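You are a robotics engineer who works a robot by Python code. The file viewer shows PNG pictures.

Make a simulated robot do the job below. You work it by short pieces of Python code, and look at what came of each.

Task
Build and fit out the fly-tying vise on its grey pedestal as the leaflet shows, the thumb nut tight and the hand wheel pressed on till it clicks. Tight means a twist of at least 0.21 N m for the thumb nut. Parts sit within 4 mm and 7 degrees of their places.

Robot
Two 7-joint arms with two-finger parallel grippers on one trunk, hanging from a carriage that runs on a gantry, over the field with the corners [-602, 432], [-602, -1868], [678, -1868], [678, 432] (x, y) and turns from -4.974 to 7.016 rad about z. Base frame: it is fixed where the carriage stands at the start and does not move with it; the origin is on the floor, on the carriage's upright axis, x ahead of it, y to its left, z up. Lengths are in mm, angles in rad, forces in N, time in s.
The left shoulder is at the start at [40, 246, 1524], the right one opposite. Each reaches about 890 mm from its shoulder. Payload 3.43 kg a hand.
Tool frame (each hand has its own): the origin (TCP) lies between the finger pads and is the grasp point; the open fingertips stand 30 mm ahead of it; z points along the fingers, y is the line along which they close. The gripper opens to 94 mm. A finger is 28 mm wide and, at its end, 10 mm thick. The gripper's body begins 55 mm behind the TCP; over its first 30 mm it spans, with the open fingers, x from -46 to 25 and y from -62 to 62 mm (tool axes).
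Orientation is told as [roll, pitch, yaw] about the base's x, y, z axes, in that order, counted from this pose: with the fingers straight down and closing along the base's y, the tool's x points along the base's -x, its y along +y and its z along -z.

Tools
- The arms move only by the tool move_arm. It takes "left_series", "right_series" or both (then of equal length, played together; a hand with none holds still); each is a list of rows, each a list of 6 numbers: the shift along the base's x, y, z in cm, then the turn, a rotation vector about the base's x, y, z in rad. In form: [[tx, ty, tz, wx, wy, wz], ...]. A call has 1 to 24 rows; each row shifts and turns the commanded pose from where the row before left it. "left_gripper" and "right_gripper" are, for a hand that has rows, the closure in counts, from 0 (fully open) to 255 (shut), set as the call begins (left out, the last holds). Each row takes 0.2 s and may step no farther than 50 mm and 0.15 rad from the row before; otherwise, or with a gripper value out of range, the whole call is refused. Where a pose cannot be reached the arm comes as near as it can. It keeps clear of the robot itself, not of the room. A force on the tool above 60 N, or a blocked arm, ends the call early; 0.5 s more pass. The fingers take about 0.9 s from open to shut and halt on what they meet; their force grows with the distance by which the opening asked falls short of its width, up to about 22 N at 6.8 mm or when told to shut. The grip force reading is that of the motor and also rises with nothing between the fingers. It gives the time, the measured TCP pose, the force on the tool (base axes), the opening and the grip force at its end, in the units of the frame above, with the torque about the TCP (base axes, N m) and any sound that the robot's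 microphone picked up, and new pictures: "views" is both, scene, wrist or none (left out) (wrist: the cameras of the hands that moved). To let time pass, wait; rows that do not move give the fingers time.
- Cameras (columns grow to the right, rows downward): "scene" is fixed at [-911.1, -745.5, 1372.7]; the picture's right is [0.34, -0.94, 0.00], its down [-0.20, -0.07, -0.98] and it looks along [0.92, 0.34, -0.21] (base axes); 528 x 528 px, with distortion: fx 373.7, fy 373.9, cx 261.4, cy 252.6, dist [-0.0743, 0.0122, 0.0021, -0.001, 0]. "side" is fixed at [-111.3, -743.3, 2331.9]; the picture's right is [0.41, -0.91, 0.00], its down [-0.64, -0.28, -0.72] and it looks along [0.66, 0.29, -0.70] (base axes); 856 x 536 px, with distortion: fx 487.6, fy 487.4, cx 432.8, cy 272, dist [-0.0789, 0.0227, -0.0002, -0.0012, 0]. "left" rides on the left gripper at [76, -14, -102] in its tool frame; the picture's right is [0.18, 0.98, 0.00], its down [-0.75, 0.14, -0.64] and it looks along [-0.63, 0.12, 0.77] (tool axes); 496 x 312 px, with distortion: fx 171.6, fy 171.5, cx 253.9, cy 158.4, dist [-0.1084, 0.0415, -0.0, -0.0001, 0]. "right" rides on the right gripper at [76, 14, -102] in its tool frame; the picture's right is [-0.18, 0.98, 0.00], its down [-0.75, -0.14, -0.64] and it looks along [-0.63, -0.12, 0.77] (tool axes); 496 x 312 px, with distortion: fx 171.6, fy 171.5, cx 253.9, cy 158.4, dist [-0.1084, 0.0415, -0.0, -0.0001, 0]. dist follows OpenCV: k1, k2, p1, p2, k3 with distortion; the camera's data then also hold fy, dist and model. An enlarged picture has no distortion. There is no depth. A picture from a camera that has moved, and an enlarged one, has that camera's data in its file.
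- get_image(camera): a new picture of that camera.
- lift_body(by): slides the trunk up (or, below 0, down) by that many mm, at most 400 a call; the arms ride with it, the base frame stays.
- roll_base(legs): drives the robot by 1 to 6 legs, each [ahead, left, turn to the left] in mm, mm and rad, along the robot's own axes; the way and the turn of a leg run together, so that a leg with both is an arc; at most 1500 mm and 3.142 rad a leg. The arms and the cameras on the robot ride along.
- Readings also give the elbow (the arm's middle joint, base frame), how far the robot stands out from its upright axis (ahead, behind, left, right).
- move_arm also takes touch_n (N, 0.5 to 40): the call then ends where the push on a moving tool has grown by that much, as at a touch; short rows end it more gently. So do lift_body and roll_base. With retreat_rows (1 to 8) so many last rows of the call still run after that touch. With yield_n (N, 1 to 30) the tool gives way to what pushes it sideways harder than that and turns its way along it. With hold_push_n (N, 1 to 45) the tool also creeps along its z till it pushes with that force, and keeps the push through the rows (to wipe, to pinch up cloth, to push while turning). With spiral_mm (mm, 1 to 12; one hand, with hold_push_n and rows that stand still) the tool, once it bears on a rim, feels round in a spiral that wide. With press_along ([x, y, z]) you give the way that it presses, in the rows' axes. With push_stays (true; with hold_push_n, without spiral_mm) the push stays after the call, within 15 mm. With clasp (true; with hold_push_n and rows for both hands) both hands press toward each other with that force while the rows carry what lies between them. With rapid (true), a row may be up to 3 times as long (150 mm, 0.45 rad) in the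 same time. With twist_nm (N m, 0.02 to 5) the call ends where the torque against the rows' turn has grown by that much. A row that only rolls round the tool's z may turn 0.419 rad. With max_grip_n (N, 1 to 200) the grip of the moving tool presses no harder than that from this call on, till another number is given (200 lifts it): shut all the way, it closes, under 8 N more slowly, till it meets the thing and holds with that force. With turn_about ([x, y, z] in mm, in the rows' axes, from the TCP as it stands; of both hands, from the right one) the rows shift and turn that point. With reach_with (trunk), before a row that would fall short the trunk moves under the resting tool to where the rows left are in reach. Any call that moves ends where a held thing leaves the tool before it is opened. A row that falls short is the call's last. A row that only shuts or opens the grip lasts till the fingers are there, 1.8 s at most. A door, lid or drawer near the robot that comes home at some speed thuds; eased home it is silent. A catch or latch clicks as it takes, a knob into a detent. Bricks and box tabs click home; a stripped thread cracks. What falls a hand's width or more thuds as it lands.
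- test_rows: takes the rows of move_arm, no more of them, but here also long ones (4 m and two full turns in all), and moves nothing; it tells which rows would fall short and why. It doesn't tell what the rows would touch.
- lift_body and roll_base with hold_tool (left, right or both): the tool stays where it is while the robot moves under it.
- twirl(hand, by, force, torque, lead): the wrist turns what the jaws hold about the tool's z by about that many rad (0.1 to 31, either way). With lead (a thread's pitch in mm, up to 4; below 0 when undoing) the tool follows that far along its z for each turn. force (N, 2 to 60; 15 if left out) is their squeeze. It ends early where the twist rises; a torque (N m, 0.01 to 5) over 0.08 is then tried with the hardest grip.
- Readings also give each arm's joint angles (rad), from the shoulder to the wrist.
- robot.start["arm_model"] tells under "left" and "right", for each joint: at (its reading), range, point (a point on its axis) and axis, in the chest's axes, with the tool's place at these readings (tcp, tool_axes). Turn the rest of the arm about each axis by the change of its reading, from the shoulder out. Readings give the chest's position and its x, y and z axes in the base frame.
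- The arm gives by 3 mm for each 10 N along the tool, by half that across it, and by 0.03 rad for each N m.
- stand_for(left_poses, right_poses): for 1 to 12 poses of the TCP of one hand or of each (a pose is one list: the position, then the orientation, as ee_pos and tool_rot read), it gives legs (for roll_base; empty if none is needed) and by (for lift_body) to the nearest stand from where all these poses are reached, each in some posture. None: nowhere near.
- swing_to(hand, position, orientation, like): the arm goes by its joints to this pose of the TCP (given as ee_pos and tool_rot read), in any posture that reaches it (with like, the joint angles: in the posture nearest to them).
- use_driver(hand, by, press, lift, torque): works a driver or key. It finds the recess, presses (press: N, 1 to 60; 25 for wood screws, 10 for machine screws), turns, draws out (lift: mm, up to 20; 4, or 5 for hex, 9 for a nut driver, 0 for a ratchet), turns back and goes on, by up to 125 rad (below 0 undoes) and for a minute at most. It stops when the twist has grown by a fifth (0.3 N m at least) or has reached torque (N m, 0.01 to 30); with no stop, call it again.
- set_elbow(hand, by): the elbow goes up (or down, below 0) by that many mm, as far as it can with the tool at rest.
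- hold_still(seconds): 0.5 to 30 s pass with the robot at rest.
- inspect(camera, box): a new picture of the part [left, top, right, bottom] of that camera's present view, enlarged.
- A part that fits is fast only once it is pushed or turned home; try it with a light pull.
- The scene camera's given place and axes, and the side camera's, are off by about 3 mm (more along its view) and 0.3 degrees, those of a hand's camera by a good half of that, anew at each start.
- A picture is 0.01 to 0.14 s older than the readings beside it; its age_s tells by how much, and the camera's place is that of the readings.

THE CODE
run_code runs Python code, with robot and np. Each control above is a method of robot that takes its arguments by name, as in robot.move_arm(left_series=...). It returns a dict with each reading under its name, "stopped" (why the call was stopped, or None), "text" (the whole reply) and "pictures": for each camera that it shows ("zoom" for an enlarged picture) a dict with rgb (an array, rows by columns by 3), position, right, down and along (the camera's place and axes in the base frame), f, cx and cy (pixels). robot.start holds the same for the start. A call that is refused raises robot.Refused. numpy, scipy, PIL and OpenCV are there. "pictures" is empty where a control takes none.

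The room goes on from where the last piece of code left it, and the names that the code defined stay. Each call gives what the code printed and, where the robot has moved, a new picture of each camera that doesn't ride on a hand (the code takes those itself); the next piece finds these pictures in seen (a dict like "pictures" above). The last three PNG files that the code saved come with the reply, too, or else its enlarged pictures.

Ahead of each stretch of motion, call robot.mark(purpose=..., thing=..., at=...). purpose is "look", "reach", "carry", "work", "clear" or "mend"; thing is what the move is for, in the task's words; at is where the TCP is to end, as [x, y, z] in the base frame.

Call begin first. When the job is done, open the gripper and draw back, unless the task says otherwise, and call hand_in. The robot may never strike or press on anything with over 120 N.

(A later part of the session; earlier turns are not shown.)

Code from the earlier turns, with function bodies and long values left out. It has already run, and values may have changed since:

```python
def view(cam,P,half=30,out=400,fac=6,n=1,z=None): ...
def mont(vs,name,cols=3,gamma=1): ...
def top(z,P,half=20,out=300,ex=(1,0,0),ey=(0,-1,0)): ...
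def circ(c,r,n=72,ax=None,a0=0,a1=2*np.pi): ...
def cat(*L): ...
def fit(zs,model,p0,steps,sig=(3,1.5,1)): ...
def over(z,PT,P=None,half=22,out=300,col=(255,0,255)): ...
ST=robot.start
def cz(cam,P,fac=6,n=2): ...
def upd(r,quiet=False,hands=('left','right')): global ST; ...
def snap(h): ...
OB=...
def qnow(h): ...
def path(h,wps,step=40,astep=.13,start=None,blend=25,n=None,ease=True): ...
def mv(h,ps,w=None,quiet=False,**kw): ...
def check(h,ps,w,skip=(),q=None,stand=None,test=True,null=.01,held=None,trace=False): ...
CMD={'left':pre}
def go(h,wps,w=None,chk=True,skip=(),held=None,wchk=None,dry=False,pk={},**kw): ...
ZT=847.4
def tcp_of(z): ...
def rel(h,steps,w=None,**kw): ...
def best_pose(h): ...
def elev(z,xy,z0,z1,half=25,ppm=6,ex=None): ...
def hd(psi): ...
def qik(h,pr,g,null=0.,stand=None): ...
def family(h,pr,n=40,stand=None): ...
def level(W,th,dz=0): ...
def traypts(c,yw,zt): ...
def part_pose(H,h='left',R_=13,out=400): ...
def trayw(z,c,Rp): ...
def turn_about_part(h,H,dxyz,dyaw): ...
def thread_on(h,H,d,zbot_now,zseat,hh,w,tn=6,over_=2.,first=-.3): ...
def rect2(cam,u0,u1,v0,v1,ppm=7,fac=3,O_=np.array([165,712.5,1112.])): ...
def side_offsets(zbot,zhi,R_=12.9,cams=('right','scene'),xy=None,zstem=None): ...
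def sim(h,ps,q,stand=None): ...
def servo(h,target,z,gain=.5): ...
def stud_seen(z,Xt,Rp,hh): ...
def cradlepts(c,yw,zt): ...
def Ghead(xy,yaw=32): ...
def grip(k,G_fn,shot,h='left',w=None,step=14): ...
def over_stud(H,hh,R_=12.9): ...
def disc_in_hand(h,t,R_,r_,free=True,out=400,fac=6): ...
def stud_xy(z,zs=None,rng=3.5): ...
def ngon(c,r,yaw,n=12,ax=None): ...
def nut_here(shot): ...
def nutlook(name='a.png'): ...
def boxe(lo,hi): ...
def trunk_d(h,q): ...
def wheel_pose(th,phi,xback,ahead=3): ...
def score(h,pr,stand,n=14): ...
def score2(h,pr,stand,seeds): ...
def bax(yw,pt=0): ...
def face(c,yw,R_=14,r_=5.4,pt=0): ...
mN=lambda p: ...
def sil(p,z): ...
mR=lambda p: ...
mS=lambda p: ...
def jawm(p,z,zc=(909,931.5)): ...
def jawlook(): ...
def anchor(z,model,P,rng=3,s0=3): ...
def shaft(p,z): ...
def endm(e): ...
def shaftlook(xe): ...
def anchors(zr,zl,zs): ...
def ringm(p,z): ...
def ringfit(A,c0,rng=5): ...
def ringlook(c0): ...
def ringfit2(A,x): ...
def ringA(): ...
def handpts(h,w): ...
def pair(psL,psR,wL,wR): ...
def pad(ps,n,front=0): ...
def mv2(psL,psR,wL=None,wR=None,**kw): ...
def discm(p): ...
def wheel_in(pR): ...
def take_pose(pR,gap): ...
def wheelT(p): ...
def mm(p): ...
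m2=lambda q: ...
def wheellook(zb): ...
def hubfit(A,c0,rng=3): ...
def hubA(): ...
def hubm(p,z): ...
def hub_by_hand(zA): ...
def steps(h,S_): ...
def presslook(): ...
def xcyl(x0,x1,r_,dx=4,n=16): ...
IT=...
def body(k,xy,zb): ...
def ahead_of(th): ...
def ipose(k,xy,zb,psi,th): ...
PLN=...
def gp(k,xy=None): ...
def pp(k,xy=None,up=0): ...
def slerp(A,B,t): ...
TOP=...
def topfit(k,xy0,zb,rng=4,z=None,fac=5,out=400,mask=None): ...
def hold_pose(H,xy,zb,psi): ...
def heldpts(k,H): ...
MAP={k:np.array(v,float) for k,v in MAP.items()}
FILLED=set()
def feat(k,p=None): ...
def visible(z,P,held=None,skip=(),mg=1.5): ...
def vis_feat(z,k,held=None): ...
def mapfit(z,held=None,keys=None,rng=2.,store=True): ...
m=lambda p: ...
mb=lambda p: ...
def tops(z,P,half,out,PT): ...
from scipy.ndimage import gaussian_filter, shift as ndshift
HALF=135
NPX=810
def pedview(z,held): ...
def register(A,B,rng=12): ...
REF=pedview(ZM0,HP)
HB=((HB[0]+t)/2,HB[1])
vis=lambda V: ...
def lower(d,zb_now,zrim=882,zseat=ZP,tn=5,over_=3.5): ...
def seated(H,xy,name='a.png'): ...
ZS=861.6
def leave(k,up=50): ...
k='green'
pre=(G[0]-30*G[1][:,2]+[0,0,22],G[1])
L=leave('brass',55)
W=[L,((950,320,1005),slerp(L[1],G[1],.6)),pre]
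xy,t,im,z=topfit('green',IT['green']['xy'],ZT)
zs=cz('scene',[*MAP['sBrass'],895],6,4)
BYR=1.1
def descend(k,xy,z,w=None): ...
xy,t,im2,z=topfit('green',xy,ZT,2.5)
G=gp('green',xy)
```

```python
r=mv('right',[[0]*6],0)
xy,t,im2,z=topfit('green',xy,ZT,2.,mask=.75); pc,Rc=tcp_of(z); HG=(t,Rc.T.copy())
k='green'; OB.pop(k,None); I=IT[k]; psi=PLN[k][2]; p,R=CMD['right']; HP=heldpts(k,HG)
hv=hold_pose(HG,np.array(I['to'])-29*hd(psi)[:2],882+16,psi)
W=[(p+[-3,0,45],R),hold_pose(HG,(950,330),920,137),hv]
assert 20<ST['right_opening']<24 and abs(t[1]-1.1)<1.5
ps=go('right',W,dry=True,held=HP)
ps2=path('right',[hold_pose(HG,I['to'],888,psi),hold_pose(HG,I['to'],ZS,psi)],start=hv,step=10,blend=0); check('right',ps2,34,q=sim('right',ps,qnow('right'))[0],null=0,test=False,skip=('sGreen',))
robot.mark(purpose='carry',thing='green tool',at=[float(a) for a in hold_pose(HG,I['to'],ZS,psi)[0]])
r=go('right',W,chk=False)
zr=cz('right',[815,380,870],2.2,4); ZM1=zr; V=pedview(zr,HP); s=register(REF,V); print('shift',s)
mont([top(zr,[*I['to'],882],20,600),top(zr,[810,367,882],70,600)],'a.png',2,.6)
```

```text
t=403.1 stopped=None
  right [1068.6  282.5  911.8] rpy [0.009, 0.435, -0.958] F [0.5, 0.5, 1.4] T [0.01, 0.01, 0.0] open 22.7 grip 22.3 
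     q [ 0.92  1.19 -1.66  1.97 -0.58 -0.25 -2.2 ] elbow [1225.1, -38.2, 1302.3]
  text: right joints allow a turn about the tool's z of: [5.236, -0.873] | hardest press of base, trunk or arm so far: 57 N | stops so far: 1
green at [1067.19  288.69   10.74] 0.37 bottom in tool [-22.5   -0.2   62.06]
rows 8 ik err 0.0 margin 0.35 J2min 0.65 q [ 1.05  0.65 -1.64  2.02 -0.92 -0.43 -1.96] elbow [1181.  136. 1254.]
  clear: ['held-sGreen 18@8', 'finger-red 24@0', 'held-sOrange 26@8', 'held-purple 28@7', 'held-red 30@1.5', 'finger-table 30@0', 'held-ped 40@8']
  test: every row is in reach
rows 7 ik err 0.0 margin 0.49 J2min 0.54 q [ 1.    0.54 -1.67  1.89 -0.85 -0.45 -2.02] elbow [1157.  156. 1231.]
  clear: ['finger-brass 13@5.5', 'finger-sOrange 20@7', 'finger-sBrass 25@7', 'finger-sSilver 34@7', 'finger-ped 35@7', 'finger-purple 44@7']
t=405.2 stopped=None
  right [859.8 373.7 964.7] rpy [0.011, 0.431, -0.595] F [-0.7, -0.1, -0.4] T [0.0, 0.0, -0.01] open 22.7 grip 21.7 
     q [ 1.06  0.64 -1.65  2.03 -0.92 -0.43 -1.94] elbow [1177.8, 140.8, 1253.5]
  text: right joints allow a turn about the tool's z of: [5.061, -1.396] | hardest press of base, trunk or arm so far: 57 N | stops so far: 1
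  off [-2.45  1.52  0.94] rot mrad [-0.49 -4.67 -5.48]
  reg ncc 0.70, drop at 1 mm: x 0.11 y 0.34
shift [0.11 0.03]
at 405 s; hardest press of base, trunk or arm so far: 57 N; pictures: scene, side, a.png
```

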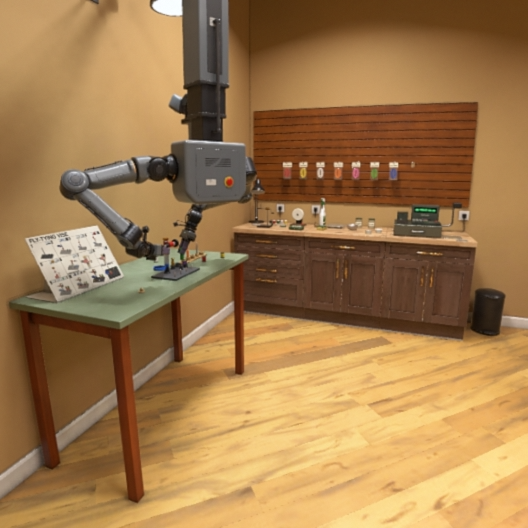

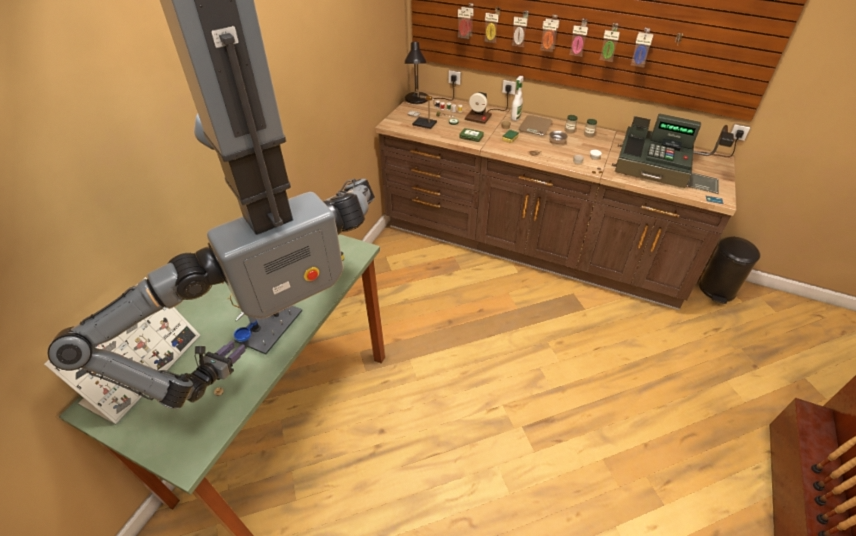

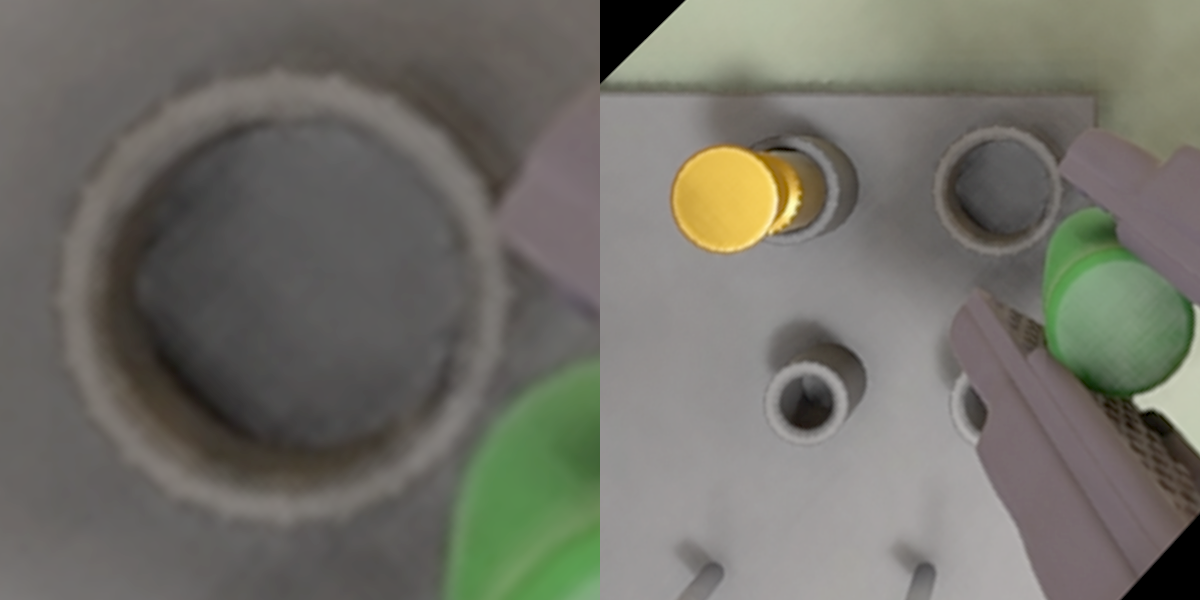

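```python
def sockfit(z,k,xy0,R0,held,s):
    ok=visible(z,circ([*xy0,882],R0,72)[0],held,skip=(k,),mg=.5)
    m=lambda p:tuple(a[ok] for a in circ([p[0],p[1],882],p[2] if len(p)>2 else R0,72))
    p,sc=fit(z,m,[*xy0,R0] if ok.sum()>45 else list(xy0),[.15,.15,.1] if ok.sum()>45 else [.15,.15],sig=(1.3,1)); print(k,ok.sum(),p,'%.2f'%sc); return p[:2]-s,m(p)
g,Fg=sockfit(ZM1,'sGreen',(832.9,392.4),14.85,HP,s); sv,Fs=sockfit(ZM1,'sSilver',(788.2,343.1),9.6,HP,s)
MAP['sGreen']=g; MAP['sSilver']=sv
pc,Rc=tcp_of(ZM1); b0=pc+Rc@HG[0]
xy,t,im2,z=topfit('green',b0[:2],b0[2],2.,mask=.75); pc,Rc=tcp_of(z); b1=pc+Rc@t
body_=cat(circ([b1[0],b1[1],b1[2]+1],11.3,40),circ([b1[0],b1[1],b1[2]+48.5],11.3,40))
mont([tops(ZM1,[*g,882],20,400,Fg),tops(ZM1,[*sv,882],20,400,Fs),im2,over(z,body_,half=24,out=400)],'a.png',4,.6)
```

```text
sGreen 59 [832.95 392.41  14.94] 0.29
sSilver 72 [788.63 344.74   7.79] 0.44
green at [855.51 376.79  10.76] 0.45 bottom in tool [-22.48  -0.34  62.07]
at 405 s; hardest press of base, trunk or arm so far: 57 N; pictures: a.png
```

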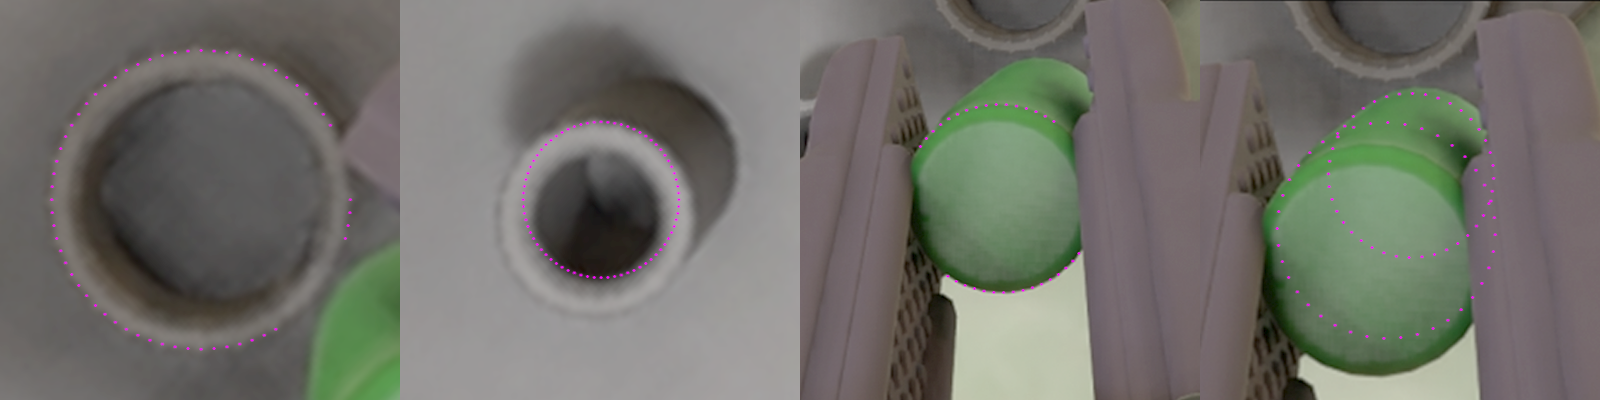

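```python
BYR=0.; MAP['sSilver']=np.array([788.06,342.8]); MAP['sOrange']=np.array([833.4,342.8]); HG=((HG[0]+t)/2,HG[1])
def addref(V,s):
    global REF
    k_=NPX/(2*HALF); im=ndshift(V[0],(s[1]*k_,-s[0]*k_),order=1); m=np.roll(V[1],(int(round(s[1]*k_)),int(round(-s[0]*k_))),(0,1))
    REF=(np.where(REF[1]&m,(REF[0]+im)/2,np.where(m,im,REF[0])),REF[1]|m)
addref(V,s)
def tohover(z,s,H,key,zb=886.5):
    pc,Rc=tcp_of(z); b0=pc+Rc@H[0]; d=np.array([*(MAP[key]+s-b0[:2]),zb-b0[2]]); print('move',d)
    return rel('right',[d*[.35,.35,.15],d*[.45,.45,.4],d*[.2,.2,.45]])
def hovercheck(H,key,HP,z0=860,z1=920):
    zr=cz('right',[*(MAP[key]*.6+np.array([790,350])*.4),870],2.0,3); V=pedview(zr,HP); s=register(REF,V); pc,Rc=tcp_of(zr); b=pc+Rc@H[0]; d=MAP[key]+s-b[:2]; print('shift',s,'bottom',b,'to go',d)
    zl=cz('left',[*MAP[key],888],6,3); zs=cz('scene',[*MAP[key],888],6,4)
    for z in(zl,zs):
        a=MAP[key]-z['position'][:2]; a/=np.linalg.norm(a); rr=np.array([a[1],-a[0]]); print('  ',z['cam'],'right =',rr,'part should show at %+.1f mm'%(-d@rr))
    mont([elev(zl,MAP[key],z0,z1,25,8),elev(zs,MAP[key],z0,z1,25,8),top(zr,[*(MAP[key]+s),882],35,480)],'a.png',3); return d,b,zr,V,s
r=tohover(ZM1,s,HG,'sGreen'); d,b,zr,V,s=hovercheck(HG,'sGreen',HP)
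```

```text
move [-22.62  15.58  -9.48]
t=406.3 stopped=None
  right [837.9 388.2 955.5] rpy [0.011, 0.431, -0.595] F [-0.4, -0.3, -0.2] T [0.02, 0.01, 0.03] open 22.7 grip 22.5 
     q [ 1.05  0.55 -1.66  1.97 -0.92 -0.45 -1.93] elbow [1162.0, 159.4, 1242.5]
  text: right joints allow a turn about the tool's z of: [5.236, -1.396] | hardest press of base, trunk or arm so far: 57 N | stops so far: 1
  reg ncc 0.62, drop at 1 mm: x 0.08 y 0.14
shift [-1.19 -0.99] bottom [833.49 391.68 890.48] to go [-1.83 -0.28]
   left right = [ 0.28 -0.96] part should show at +0.3 mm
   scene right = [ 0.55 -0.84] part should show at +0.8 mm
at 406 s; hardest press of base, trunk or arm so far: 57 N; pictures: scene, side, a.png
```

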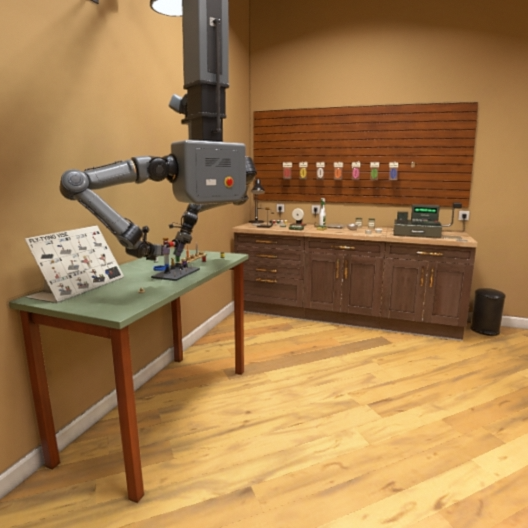

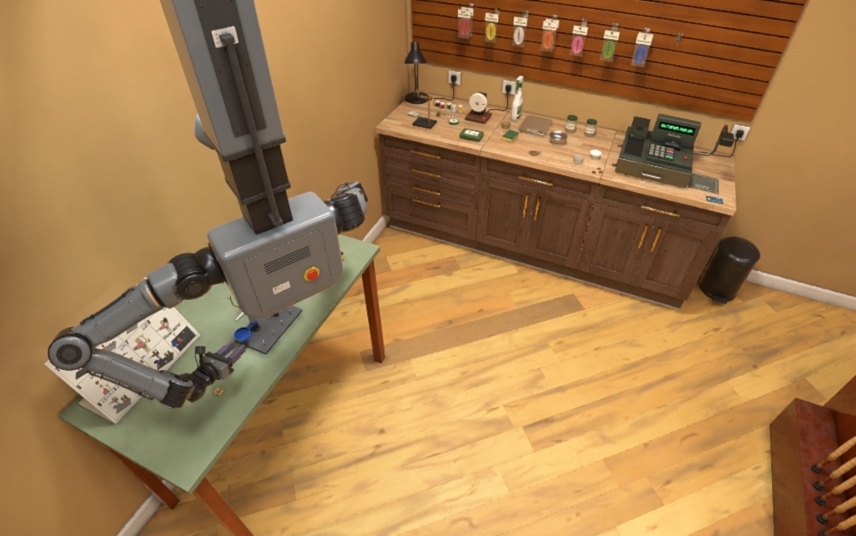

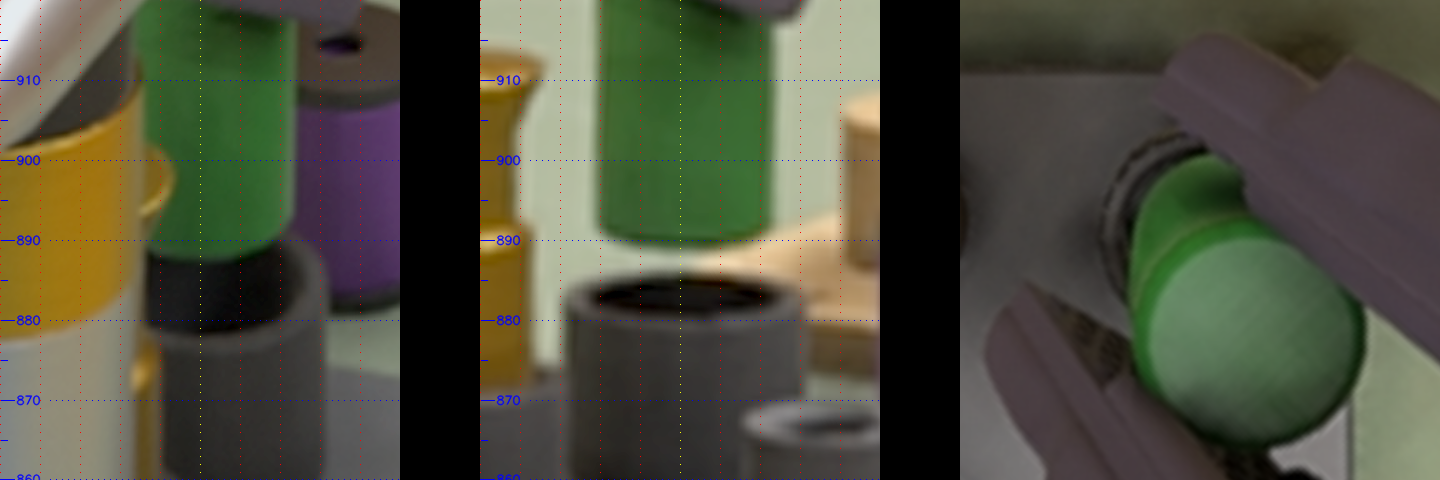

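```python
r=lower((-1.1,-.5),890.5,zseat=ZS); b=seated(HG,MAP['sGreen'])
```

```text
t=411.2 stopped=stopped in row 22 (right hand): the force on the tool changed by as much as was asked; the commanded pose now lies on the row's line, as far along as the tool got
  right [838.1 388.8 925.1] rpy [0.012, 0.435, -0.596] F [-0.9, -0.3, 0.5] T [0.02, 0.02, 0.0] open 22.5 grip 22.1 
     q [ 1.    0.54 -1.68  1.9  -0.84 -0.46 -2.01] elbow [1156.7, 153.0, 1233.6]
  text: right joints allow a turn about the tool's z of: [5.411, -1.396] | hardest press of base, trunk or arm so far: 57 N | stops so far: 1 | stopped in row 22 (right hand): the force on the tool changed by as much as was asked; the commanded pose now lies on the row's line, as far along as the tool got
bottom now [833.54 391.76 860.07]
at 411 s; hardest press of base, trunk or arm so far: 57 N; pictures: scene, side, a.png
```

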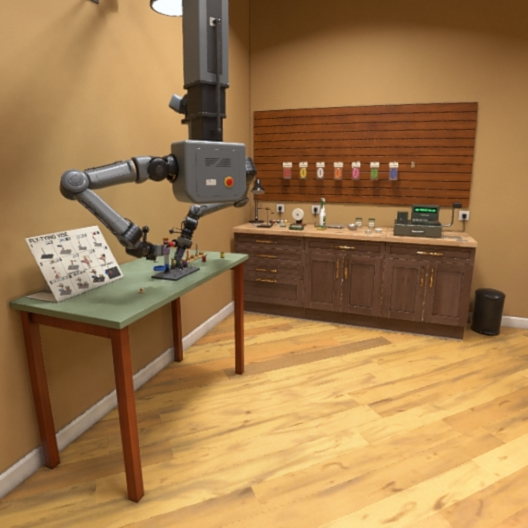

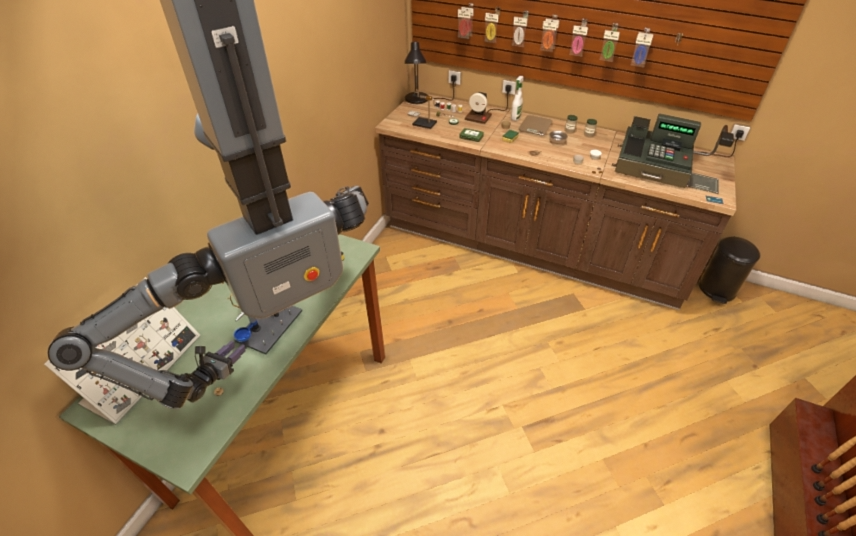

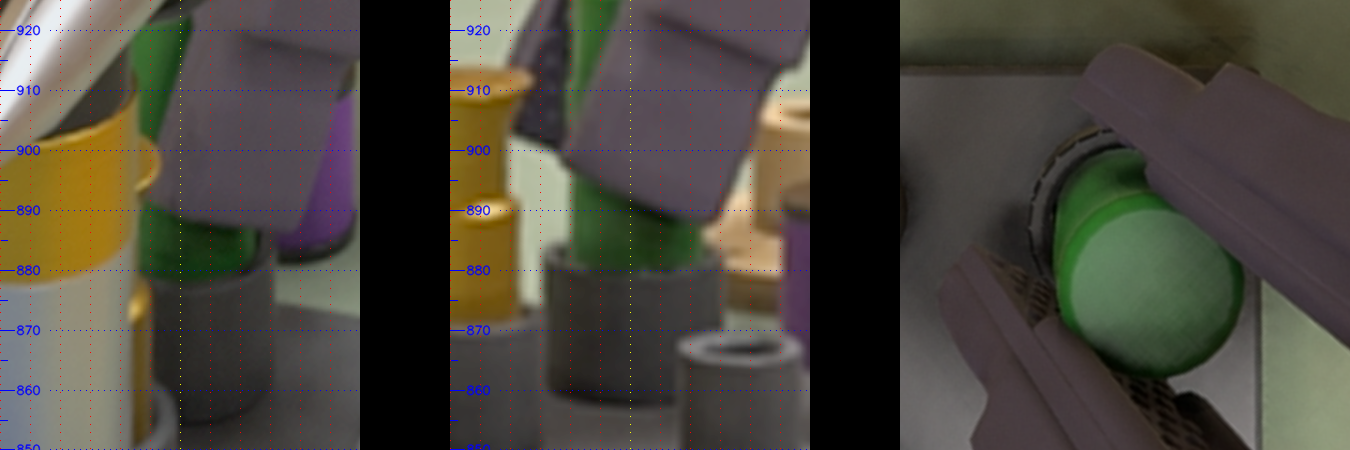

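```python
ZS=861.
robot.mark(purpose='clear',thing='green tool',at=[float(a) for a in leave('green',60)[0]])
r=mv('right',[[0]*6],34)
OB['green']=body('green',MAP['sGreen'],ZS); FILLED.add('sGreen')
k='silver'; IT[k]['zc']=31; G=gp(k); pre=(G[0]-40*G[1][:,2]+[0,0,22],G[1]); L=leave('green',60)
W=[L,((1020,370,1010),slerp(L[1],G[1],.6)),pre]
ps=go('right',W,dry=True,wchk=34)
robot.mark(purpose='reach',thing='silver tool',at=[float(a) for a in G[0]])
r=go('right',W,chk=False)
P=np.array([*IT[k]['xy'],905]); zr=cz('right',P,5,3); zs=cz('scene',P,6,5); zg=cz('scene',[*MAP['sGreen'],895],6,4)
mont([view(None,P,25,600,z=zr),np.hstack([elev(zs,IT[k]['xy'],850,950,22,6),elev(zg,MAP['sGreen'],850,950,28,6)])],'a.png',2,.8)
```

```text
t=411.9 stopped=None
  right [838.2 388.7 925. ] rpy [0.012, 0.435, -0.596] F [-0.3, 0.4, 0.3] T [-0.01, -0.03, 0.0] open 33.5 grip 0.0 
     q [ 1.    0.54 -1.68  1.9  -0.84 -0.46 -2.01] elbow [1156.7, 153.0, 1233.6]
  text: right joints allow a turn about the tool's z of: [5.411, -1.396] | hardest press of base, trunk or arm so far: 57 N | stops so far: 1
rows 11 ik err 0.0 margin 0.42 J2min 0.56 q [ 1.03  1.07 -1.51  1.65 -0.6   0.08 -2.17] elbow [1227.   10. 1302.]
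  clear: ['finger-green 6@0', 'finger-silver 11@10', 'finger-sGreen 12@0', 'finger-brass 14@0', 'finger-sOrange 19@0', 'finger-sBrass 24@0', 'finger-sSilver 33@0']
  test: every row is in reach
t=414.6 stopped=None
  right [1153.1  411.   973.5] rpy [0.004, 0.665, -1.043] F [-0.2, -0.2, 0.0] T [-0.01, -0.02, -0.01] open 33.5 grip 0.1 
     q [ 1.03  1.07 -1.51  1.65 -0.6   0.09 -2.17] elbow [1227.5, 8.8, 1301.4]
  text: right joints allow a turn about the tool's z of: [5.585, -0.873] | hardest press of base, trunk or arm so far: 57 N | stops so far: 1
  off [ 1.   -1.38  2.21] rot mrad [ 3.12 -1.83  1.73]
at 415 s; hardest press of base, trunk or arm so far: 57 N; pictures: scene, side, a.png
```

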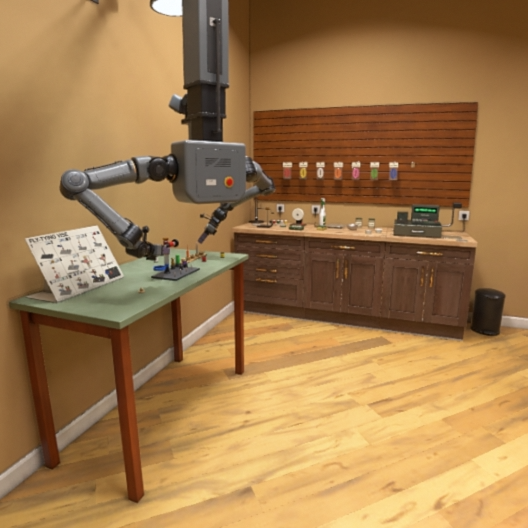

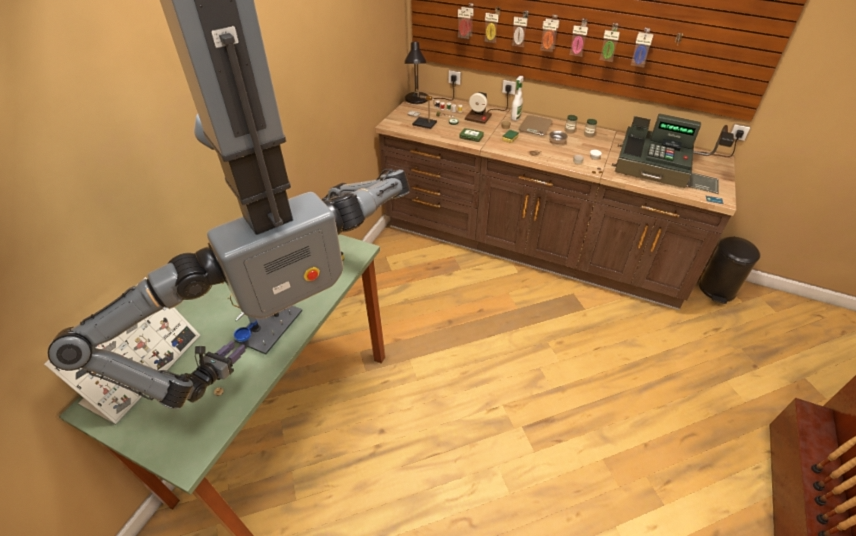

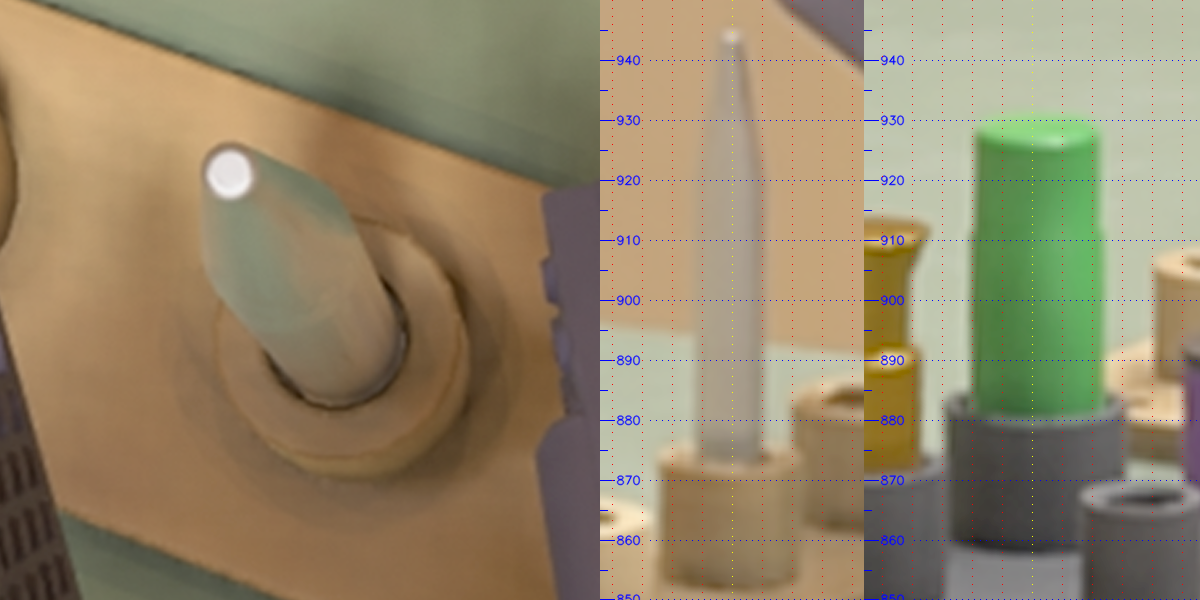

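```python
TOP['silver']=(91,1.75,None); IT['silver']['prof']=[(5.8,0,68),(3.5,68,91)]
xy,t,im,z=topfit('silver',IT['silver']['xy'],853.4,3.5,z=zr)
mh=lambda p:circ([p[0],p[1],874.5],6.4,30,a0=-2.6,a1=.9); ph,sc=fit(zr,mh,xy,[.2,.2],sig=(2,1.3)); print('holder',ph,sc)
im0=over(zr,mh(ph),half=18,out=400)
r=descend('silver',xy,z,26)
xy,t,im2,z=topfit('silver',xy,853.4,2.5); G=gp('silver',xy); print('want',G[1].T@(np.array([*xy,853.4])-G[0]))
mont([im,im0,im2],'a.png',3,.8)
```

```text
silver at [1134.31  443.41    1.57] 0.48 bottom in tool [-43.78  -2.31 115.59]
holder [1133.34  444.44] 0.31262446942525557
  pose - cmd [ 1.97 -0.54  0.78]
rows 6 ik err 0.0 margin 0.79 J2min 0.94 q [ 0.97  0.94 -1.54  1.5  -0.52  0.08 -2.21] elbow [1214.   44. 1271.]
  clear: ['finger-rack 13@6', 'finger-table 38@6', 'finger-orange 73@6', 'body-rack 74@6', 'finger-red 86@6', 'body-table 88@6', 'body-yellow 89@5.5']
  test: every row is in reach
t=416.1 stopped=None
  right [1136.7  431.7  919.9] rpy [0.003, 0.665, -1.043] F [0.1, 0.4, 0.0] T [-0.01, 0.01, 0.0] open 26.5 grip 0.0 
     q [ 0.96  0.94 -1.54  1.51 -0.52  0.08 -2.21] elbow [1214.2, 40.1, 1269.8]
  text: right joints allow a turn about the tool's z of: [5.934, -0.873] | hardest press of base, trunk or arm so far: 57 N | stops so far: 1
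  off [-0.89 -3.24  1.75] rot mrad [ 2.72 -1.15  2.35]
silver at [1132.42  442.56    1.58] 0.51 bottom in tool [-31.86   1.    58.06]
want [-32.08  -0.    56.62]
at 416 s; hardest press of base, trunk or arm so far: 57 N; pictures: scene, side, a.png
```

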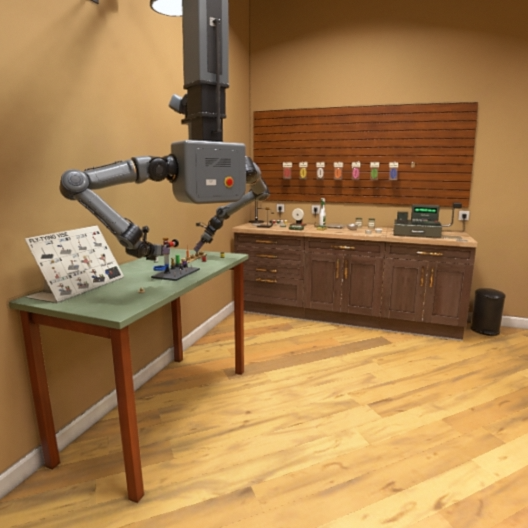

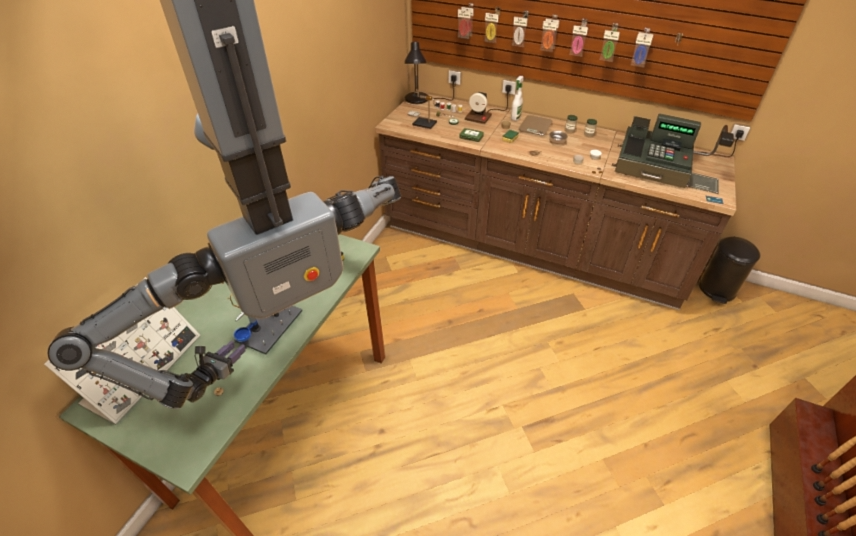

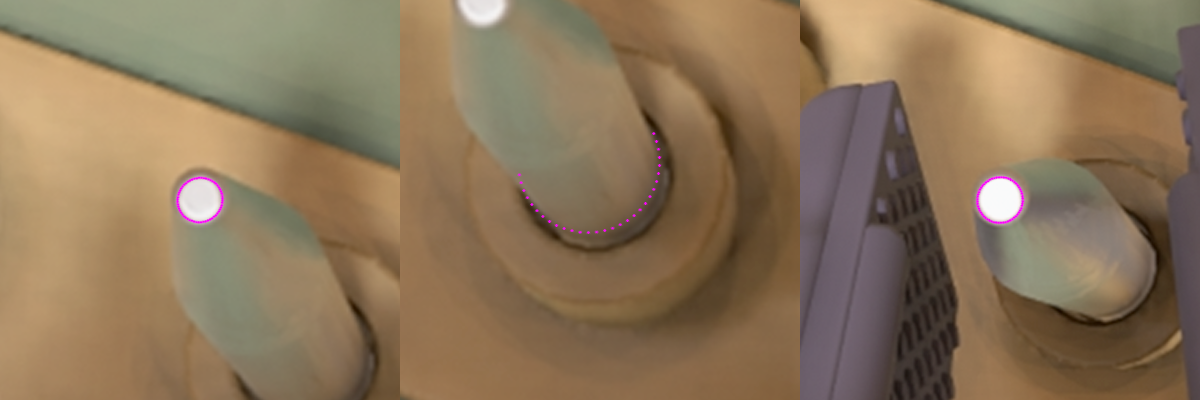

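```python
p,R=CMD['right']; r=rel('right',[R@[0,.8,0],[0,0,0],[0,0,0]],0)
xy,t,im2,z=topfit('silver',xy,853.4,2.); pc,Rc=tcp_of(z); HS=(t,Rc.T.copy())
k='silver'; OB.pop(k,None); I=IT[k]; psi=PLN[k][2]; p,R=CMD['right']; HP=heldpts(k,HS); key='sSilver'
hv=hold_pose(HS,MAP[key],887.5,psi)
W=[(p+[0,0,40],R),hold_pose(HS,(1090,370),915,121),hold_pose(HS,(900,290),915,124),hold_pose(HS,MAP[key]+[22,-22],905,psi),hv]
ps=go('right',W,dry=True,held=HP,skip=('rack',),pk=dict(blend=16))
ps2=path('right',[hold_pose(HS,MAP[key],ZS,psi)],start=hv,step=10,blend=0); check('right',ps2,24,q=sim('right',ps,qnow('right'))[0],null=0,test=False,skip=(key,))
print([ (a[0]-p).round(1) for a in ps[:4]])
mont([im2],'a.png',1,.8)
```

```text
t=417.3 stopped=None
  right [1137.6  434.4  919.7] rpy [0.004, 0.665, -1.043] F [-0.2, 0.0, 0.1] T [-0.01, 0.01, -0.01] open 14.3 grip 21.3 
     q [ 0.96  0.94 -1.54  1.5  -0.52  0.08 -2.21] elbow [1214.9, 43.5, 1271.4]
  text: right joints allow a turn about the tool's z of: [5.934, -0.873] | hardest press of base, trunk or arm so far: 57 N | stops so far: 1
silver at [1133.7   441.91    1.61] 0.52 bottom in tool [-32.36   0.43  57.26]
rows 13 ik err 0.0 margin 0.17 J2min 0.72 q [ 0.7   0.72 -1.67  2.19 -0.32 -0.8  -2.14] elbow [1162.   61. 1187.]
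  clear: ['held-sSilver 7@13', 'finger-brass 22@13', 'held-sOrange 23@11.5', 'held-pin4 29@11', 'held-ped 30@13', 'body-vwheel 32@13', 'held-sBrass 33@13']
  test: every row is in reach
rows 4 ik err 0.0 margin 0.32 J2min 0.71 q [ 0.67  0.71 -1.7   2.12 -0.23 -0.76 -2.22] elbow [1156.   58. 1179.]
  clear: ['finger-brass 14@3', 'finger-sOrange 22@4', 'finger-green 29@4', 'finger-sBrass 30@4', 'body-vwheel 32@0', 'finger-vwheel 34@0', 'finger-ped 35@4']
[array([0., 0., 0.]), array([-0.,  0., 21.]), array([-11.6, -19.7,  45.8]), array([-30.3, -51.6,  55.2])]
at 417 s; hardest press of base, trunk or arm so far: 57 N; pictures: scene, side, a.png
```

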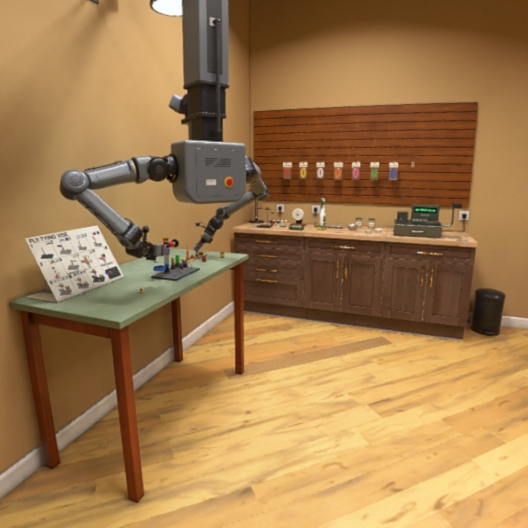

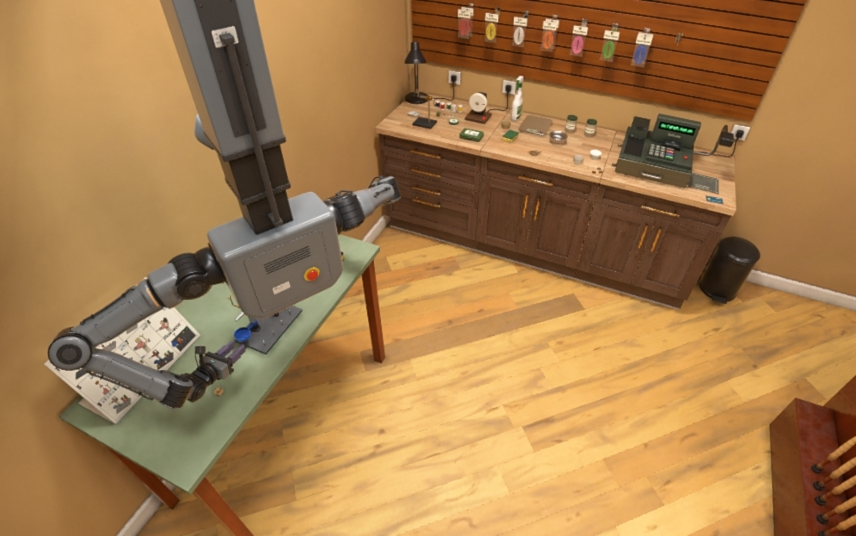

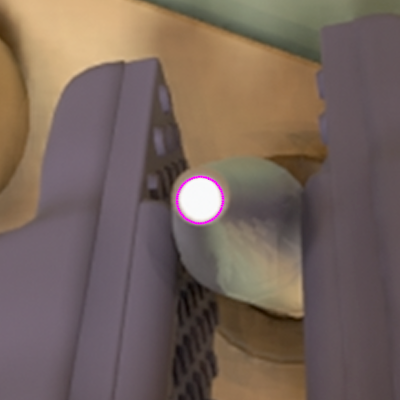

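```python
g=robot.get_image(camera='right'); print(g['text'])
xy,t,im2,z=topfit('silver',xy,853.4,2.); zs=cz('scene',[*xy,905],6,5)
mont([im2,view(None,[*xy,905],30,400,z=z),elev(zs,xy,860,950,30,4.4)],'a.png',3,.8)
```

```text
taken
silver at [1133.76  441.92    1.6 ] 0.52 bottom in tool [-32.37   0.48  57.25]
at 417 s; hardest press of base, trunk or arm so far: 57 N; pictures: a.png
```

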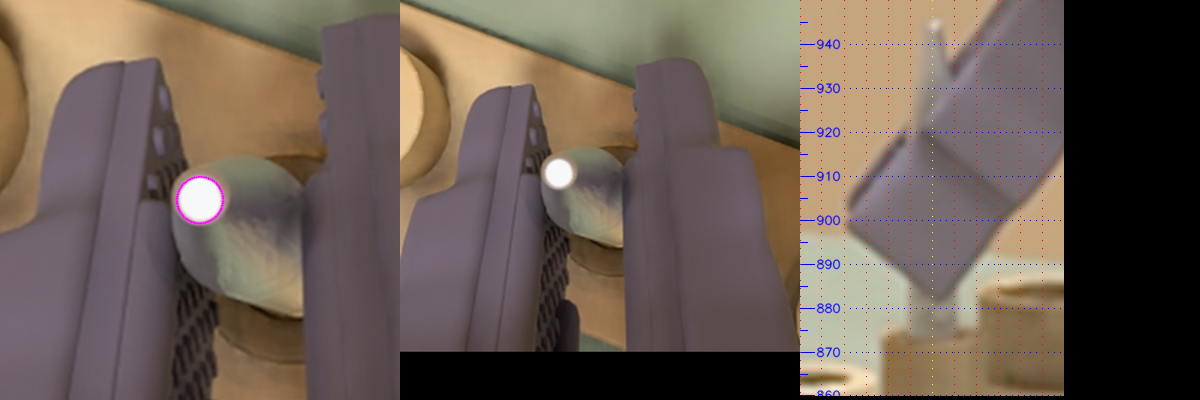

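```python
r=upd(robot.hold_still(seconds=0.5),hands=('right',))
```

```text
t=417.8 stopped=None
  right [1137.6  434.4  919.7] rpy [0.004, 0.665, -1.043] F [0.4, 0.2, -0.6] T [-0.01, -0.02, 0.0] open 14.3 grip 21.9 
     q [ 0.96  0.94 -1.54  1.5  -0.52  0.08 -2.21] elbow [1214.9, 43.5, 1271.4]
  text: hardest press of base, trunk or arm so far: 57 N | stops so far: 1
at 418 s; hardest press of base, trunk or arm so far: 57 N; pictures: scene, side
```

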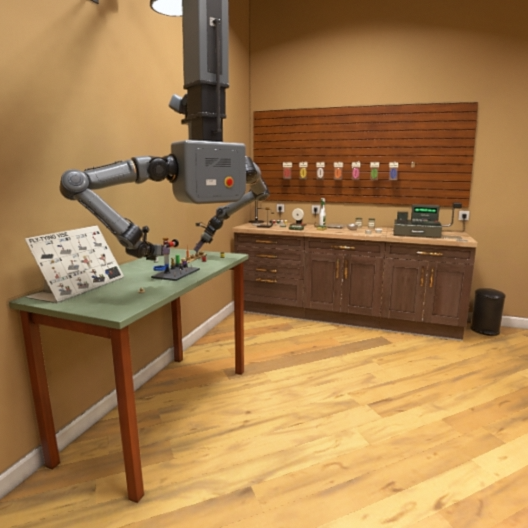

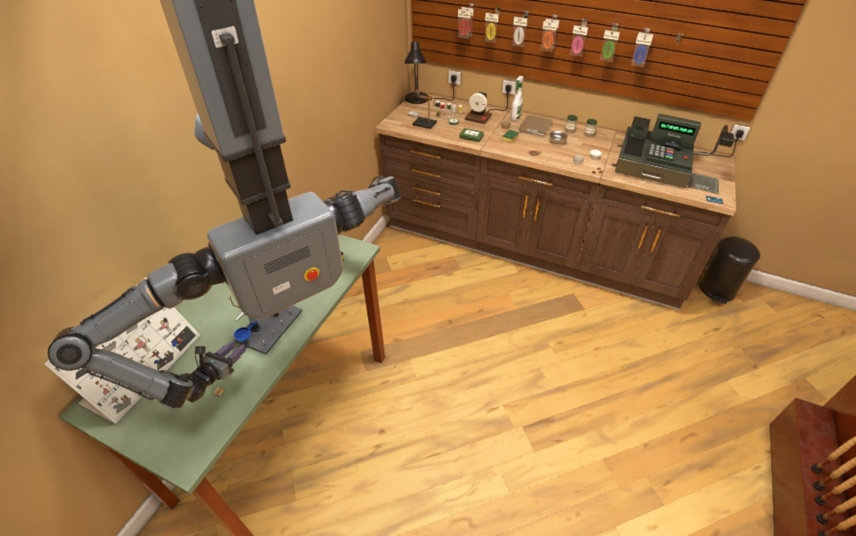

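```python
p,R=CMD['right']
ps=[(p,R),(p+[0,0,7],R),(p+[0,0,19],R)]+path('right',[(p+[0,0,52],R)]+W[1:],start=(p+[0,0,32],R),blend=14,step=32)
check('right',ps,15,null=0,held=HP,skip=('rack',))
robot.mark(purpose='carry',thing='silver tool',at=[float(a) for a in hold_pose(HS,MAP[key],ZS,psi)[0]])
r=mv('right',ps); CMD['right']=ps[-1] if not r['stopped'] else best_pose('right')
pc,Rc=tcp_of(snap('right')); b=pc+Rc@HS[0]; xy,t,im2,z=topfit('silver',b[:2],b[2],2.5); print('before',HS[0])
d,b,zr,V,s=hovercheck(HS,key,HP,865,925)
```

```text
rows 18 ik err 0.0 margin 0.17 J2min 0.72 q [ 0.7   0.72 -1.67  2.19 -0.32 -0.8  -2.13] elbow [1162.   61. 1187.]
  clear: ['held-sSilver 7@18', 'finger-brass 22@18', 'held-sOrange 24@16.5', 'held-pin4 28@16', 'held-ped 30@18', 'body-vwheel 32@18', 'held-sBrass 33@18']
  test: every row is in reach
t=421.8 stopped=None
  right [793.8 333.9 954.8] rpy [0.005, 0.67, -0.955] F [-0.3, -0.6, 0.5] T [-0.03, -0.02, -0.01] open 14.3 grip 21.8 
     q [ 0.71  0.72 -1.68  2.19 -0.31 -0.81 -2.14] elbow [1158.6, 59.7, 1188.3]
  text: right joints allow a turn about the tool's z of: [6.283, -1.396] | hardest press of base, trunk or arm so far: 57 N | stops so far: 1
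silver at [788.32 342.09   1.49] 0.48 bottom in tool [-32.61   0.18  57.06]
before [-32.36   0.43  57.26]
  reg ncc 0.47, drop at 1 mm: x 0.08 y 0.23
shift [0.46 0.1 ] bottom [788.33 342.5  888.11] to go [0.19 0.4 ]
   left right = [ 0.2  -0.98] part should show at +0.4 mm
   scene right = [ 0.54 -0.84] part should show at +0.2 mm
at 422 s; hardest press of base, trunk or arm so far: 57 N; pictures: scene, side, a.png
```

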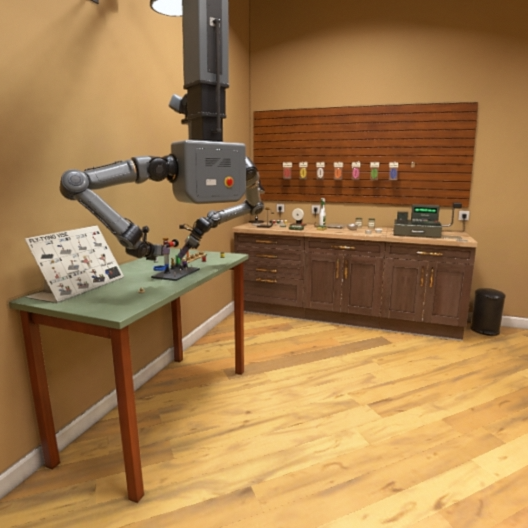

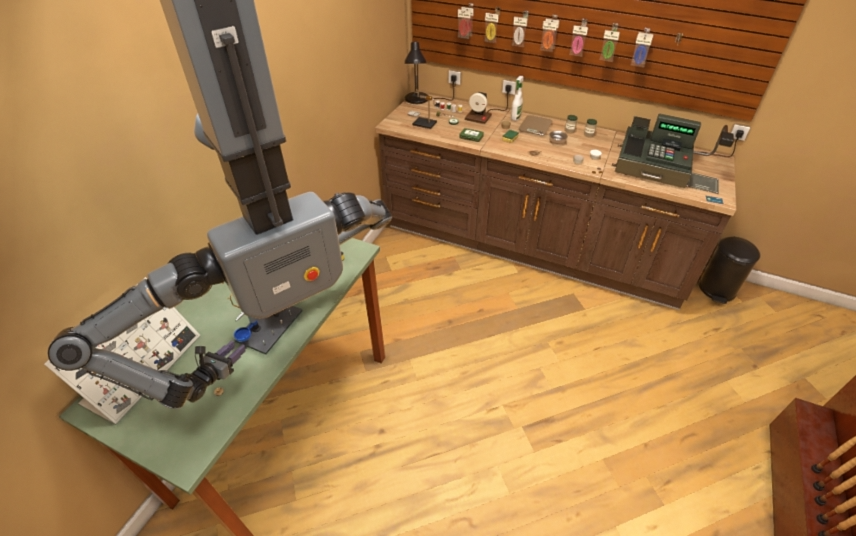

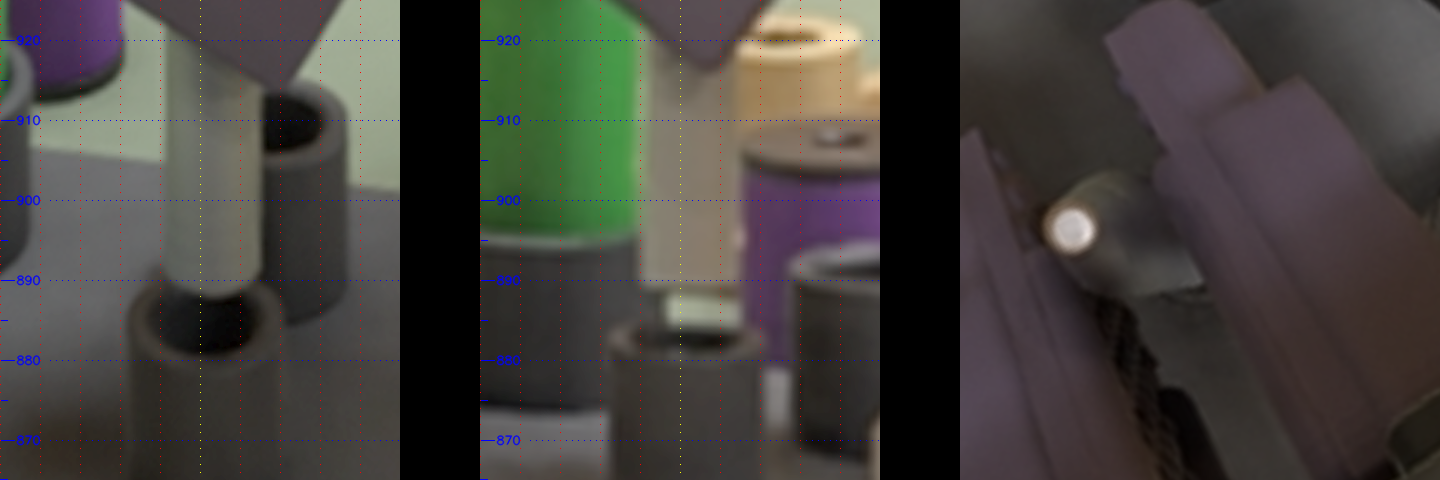

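```python
r=lower((.2,1.0),888.3,zseat=ZS,tn=4); b=seated(HS,MAP[key])
```

```text
t=426.6 stopped=stopped in row 21 (right hand): the force on the tool changed by as much as was asked; the commanded pose now lies on the row's line, as far along as the tool got
  right [793.7 334.7 924.9] rpy [0.005, 0.67, -0.955] F [0.7, -0.3, 0.5] T [0.02, 0.05, -0.01] open 14.4 grip 22.4 
     q [ 0.67  0.71 -1.71  2.11 -0.22 -0.76 -2.23] elbow [1155.3, 56.0, 1179.5]
  text: right joints allow a turn about the tool's z of: [6.283, -1.222] | hardest press of base, trunk or arm so far: 57 N | stops so far: 1 | stopped in row 21 (right hand): the force on the tool changed by as much as was asked; the commanded pose now lies on the row's line, as far along as the tool got
bottom now [788.38 344.11 858.95]
at 427 s; hardest press of base, trunk or arm so far: 57 N; pictures: scene, side, a.png
```

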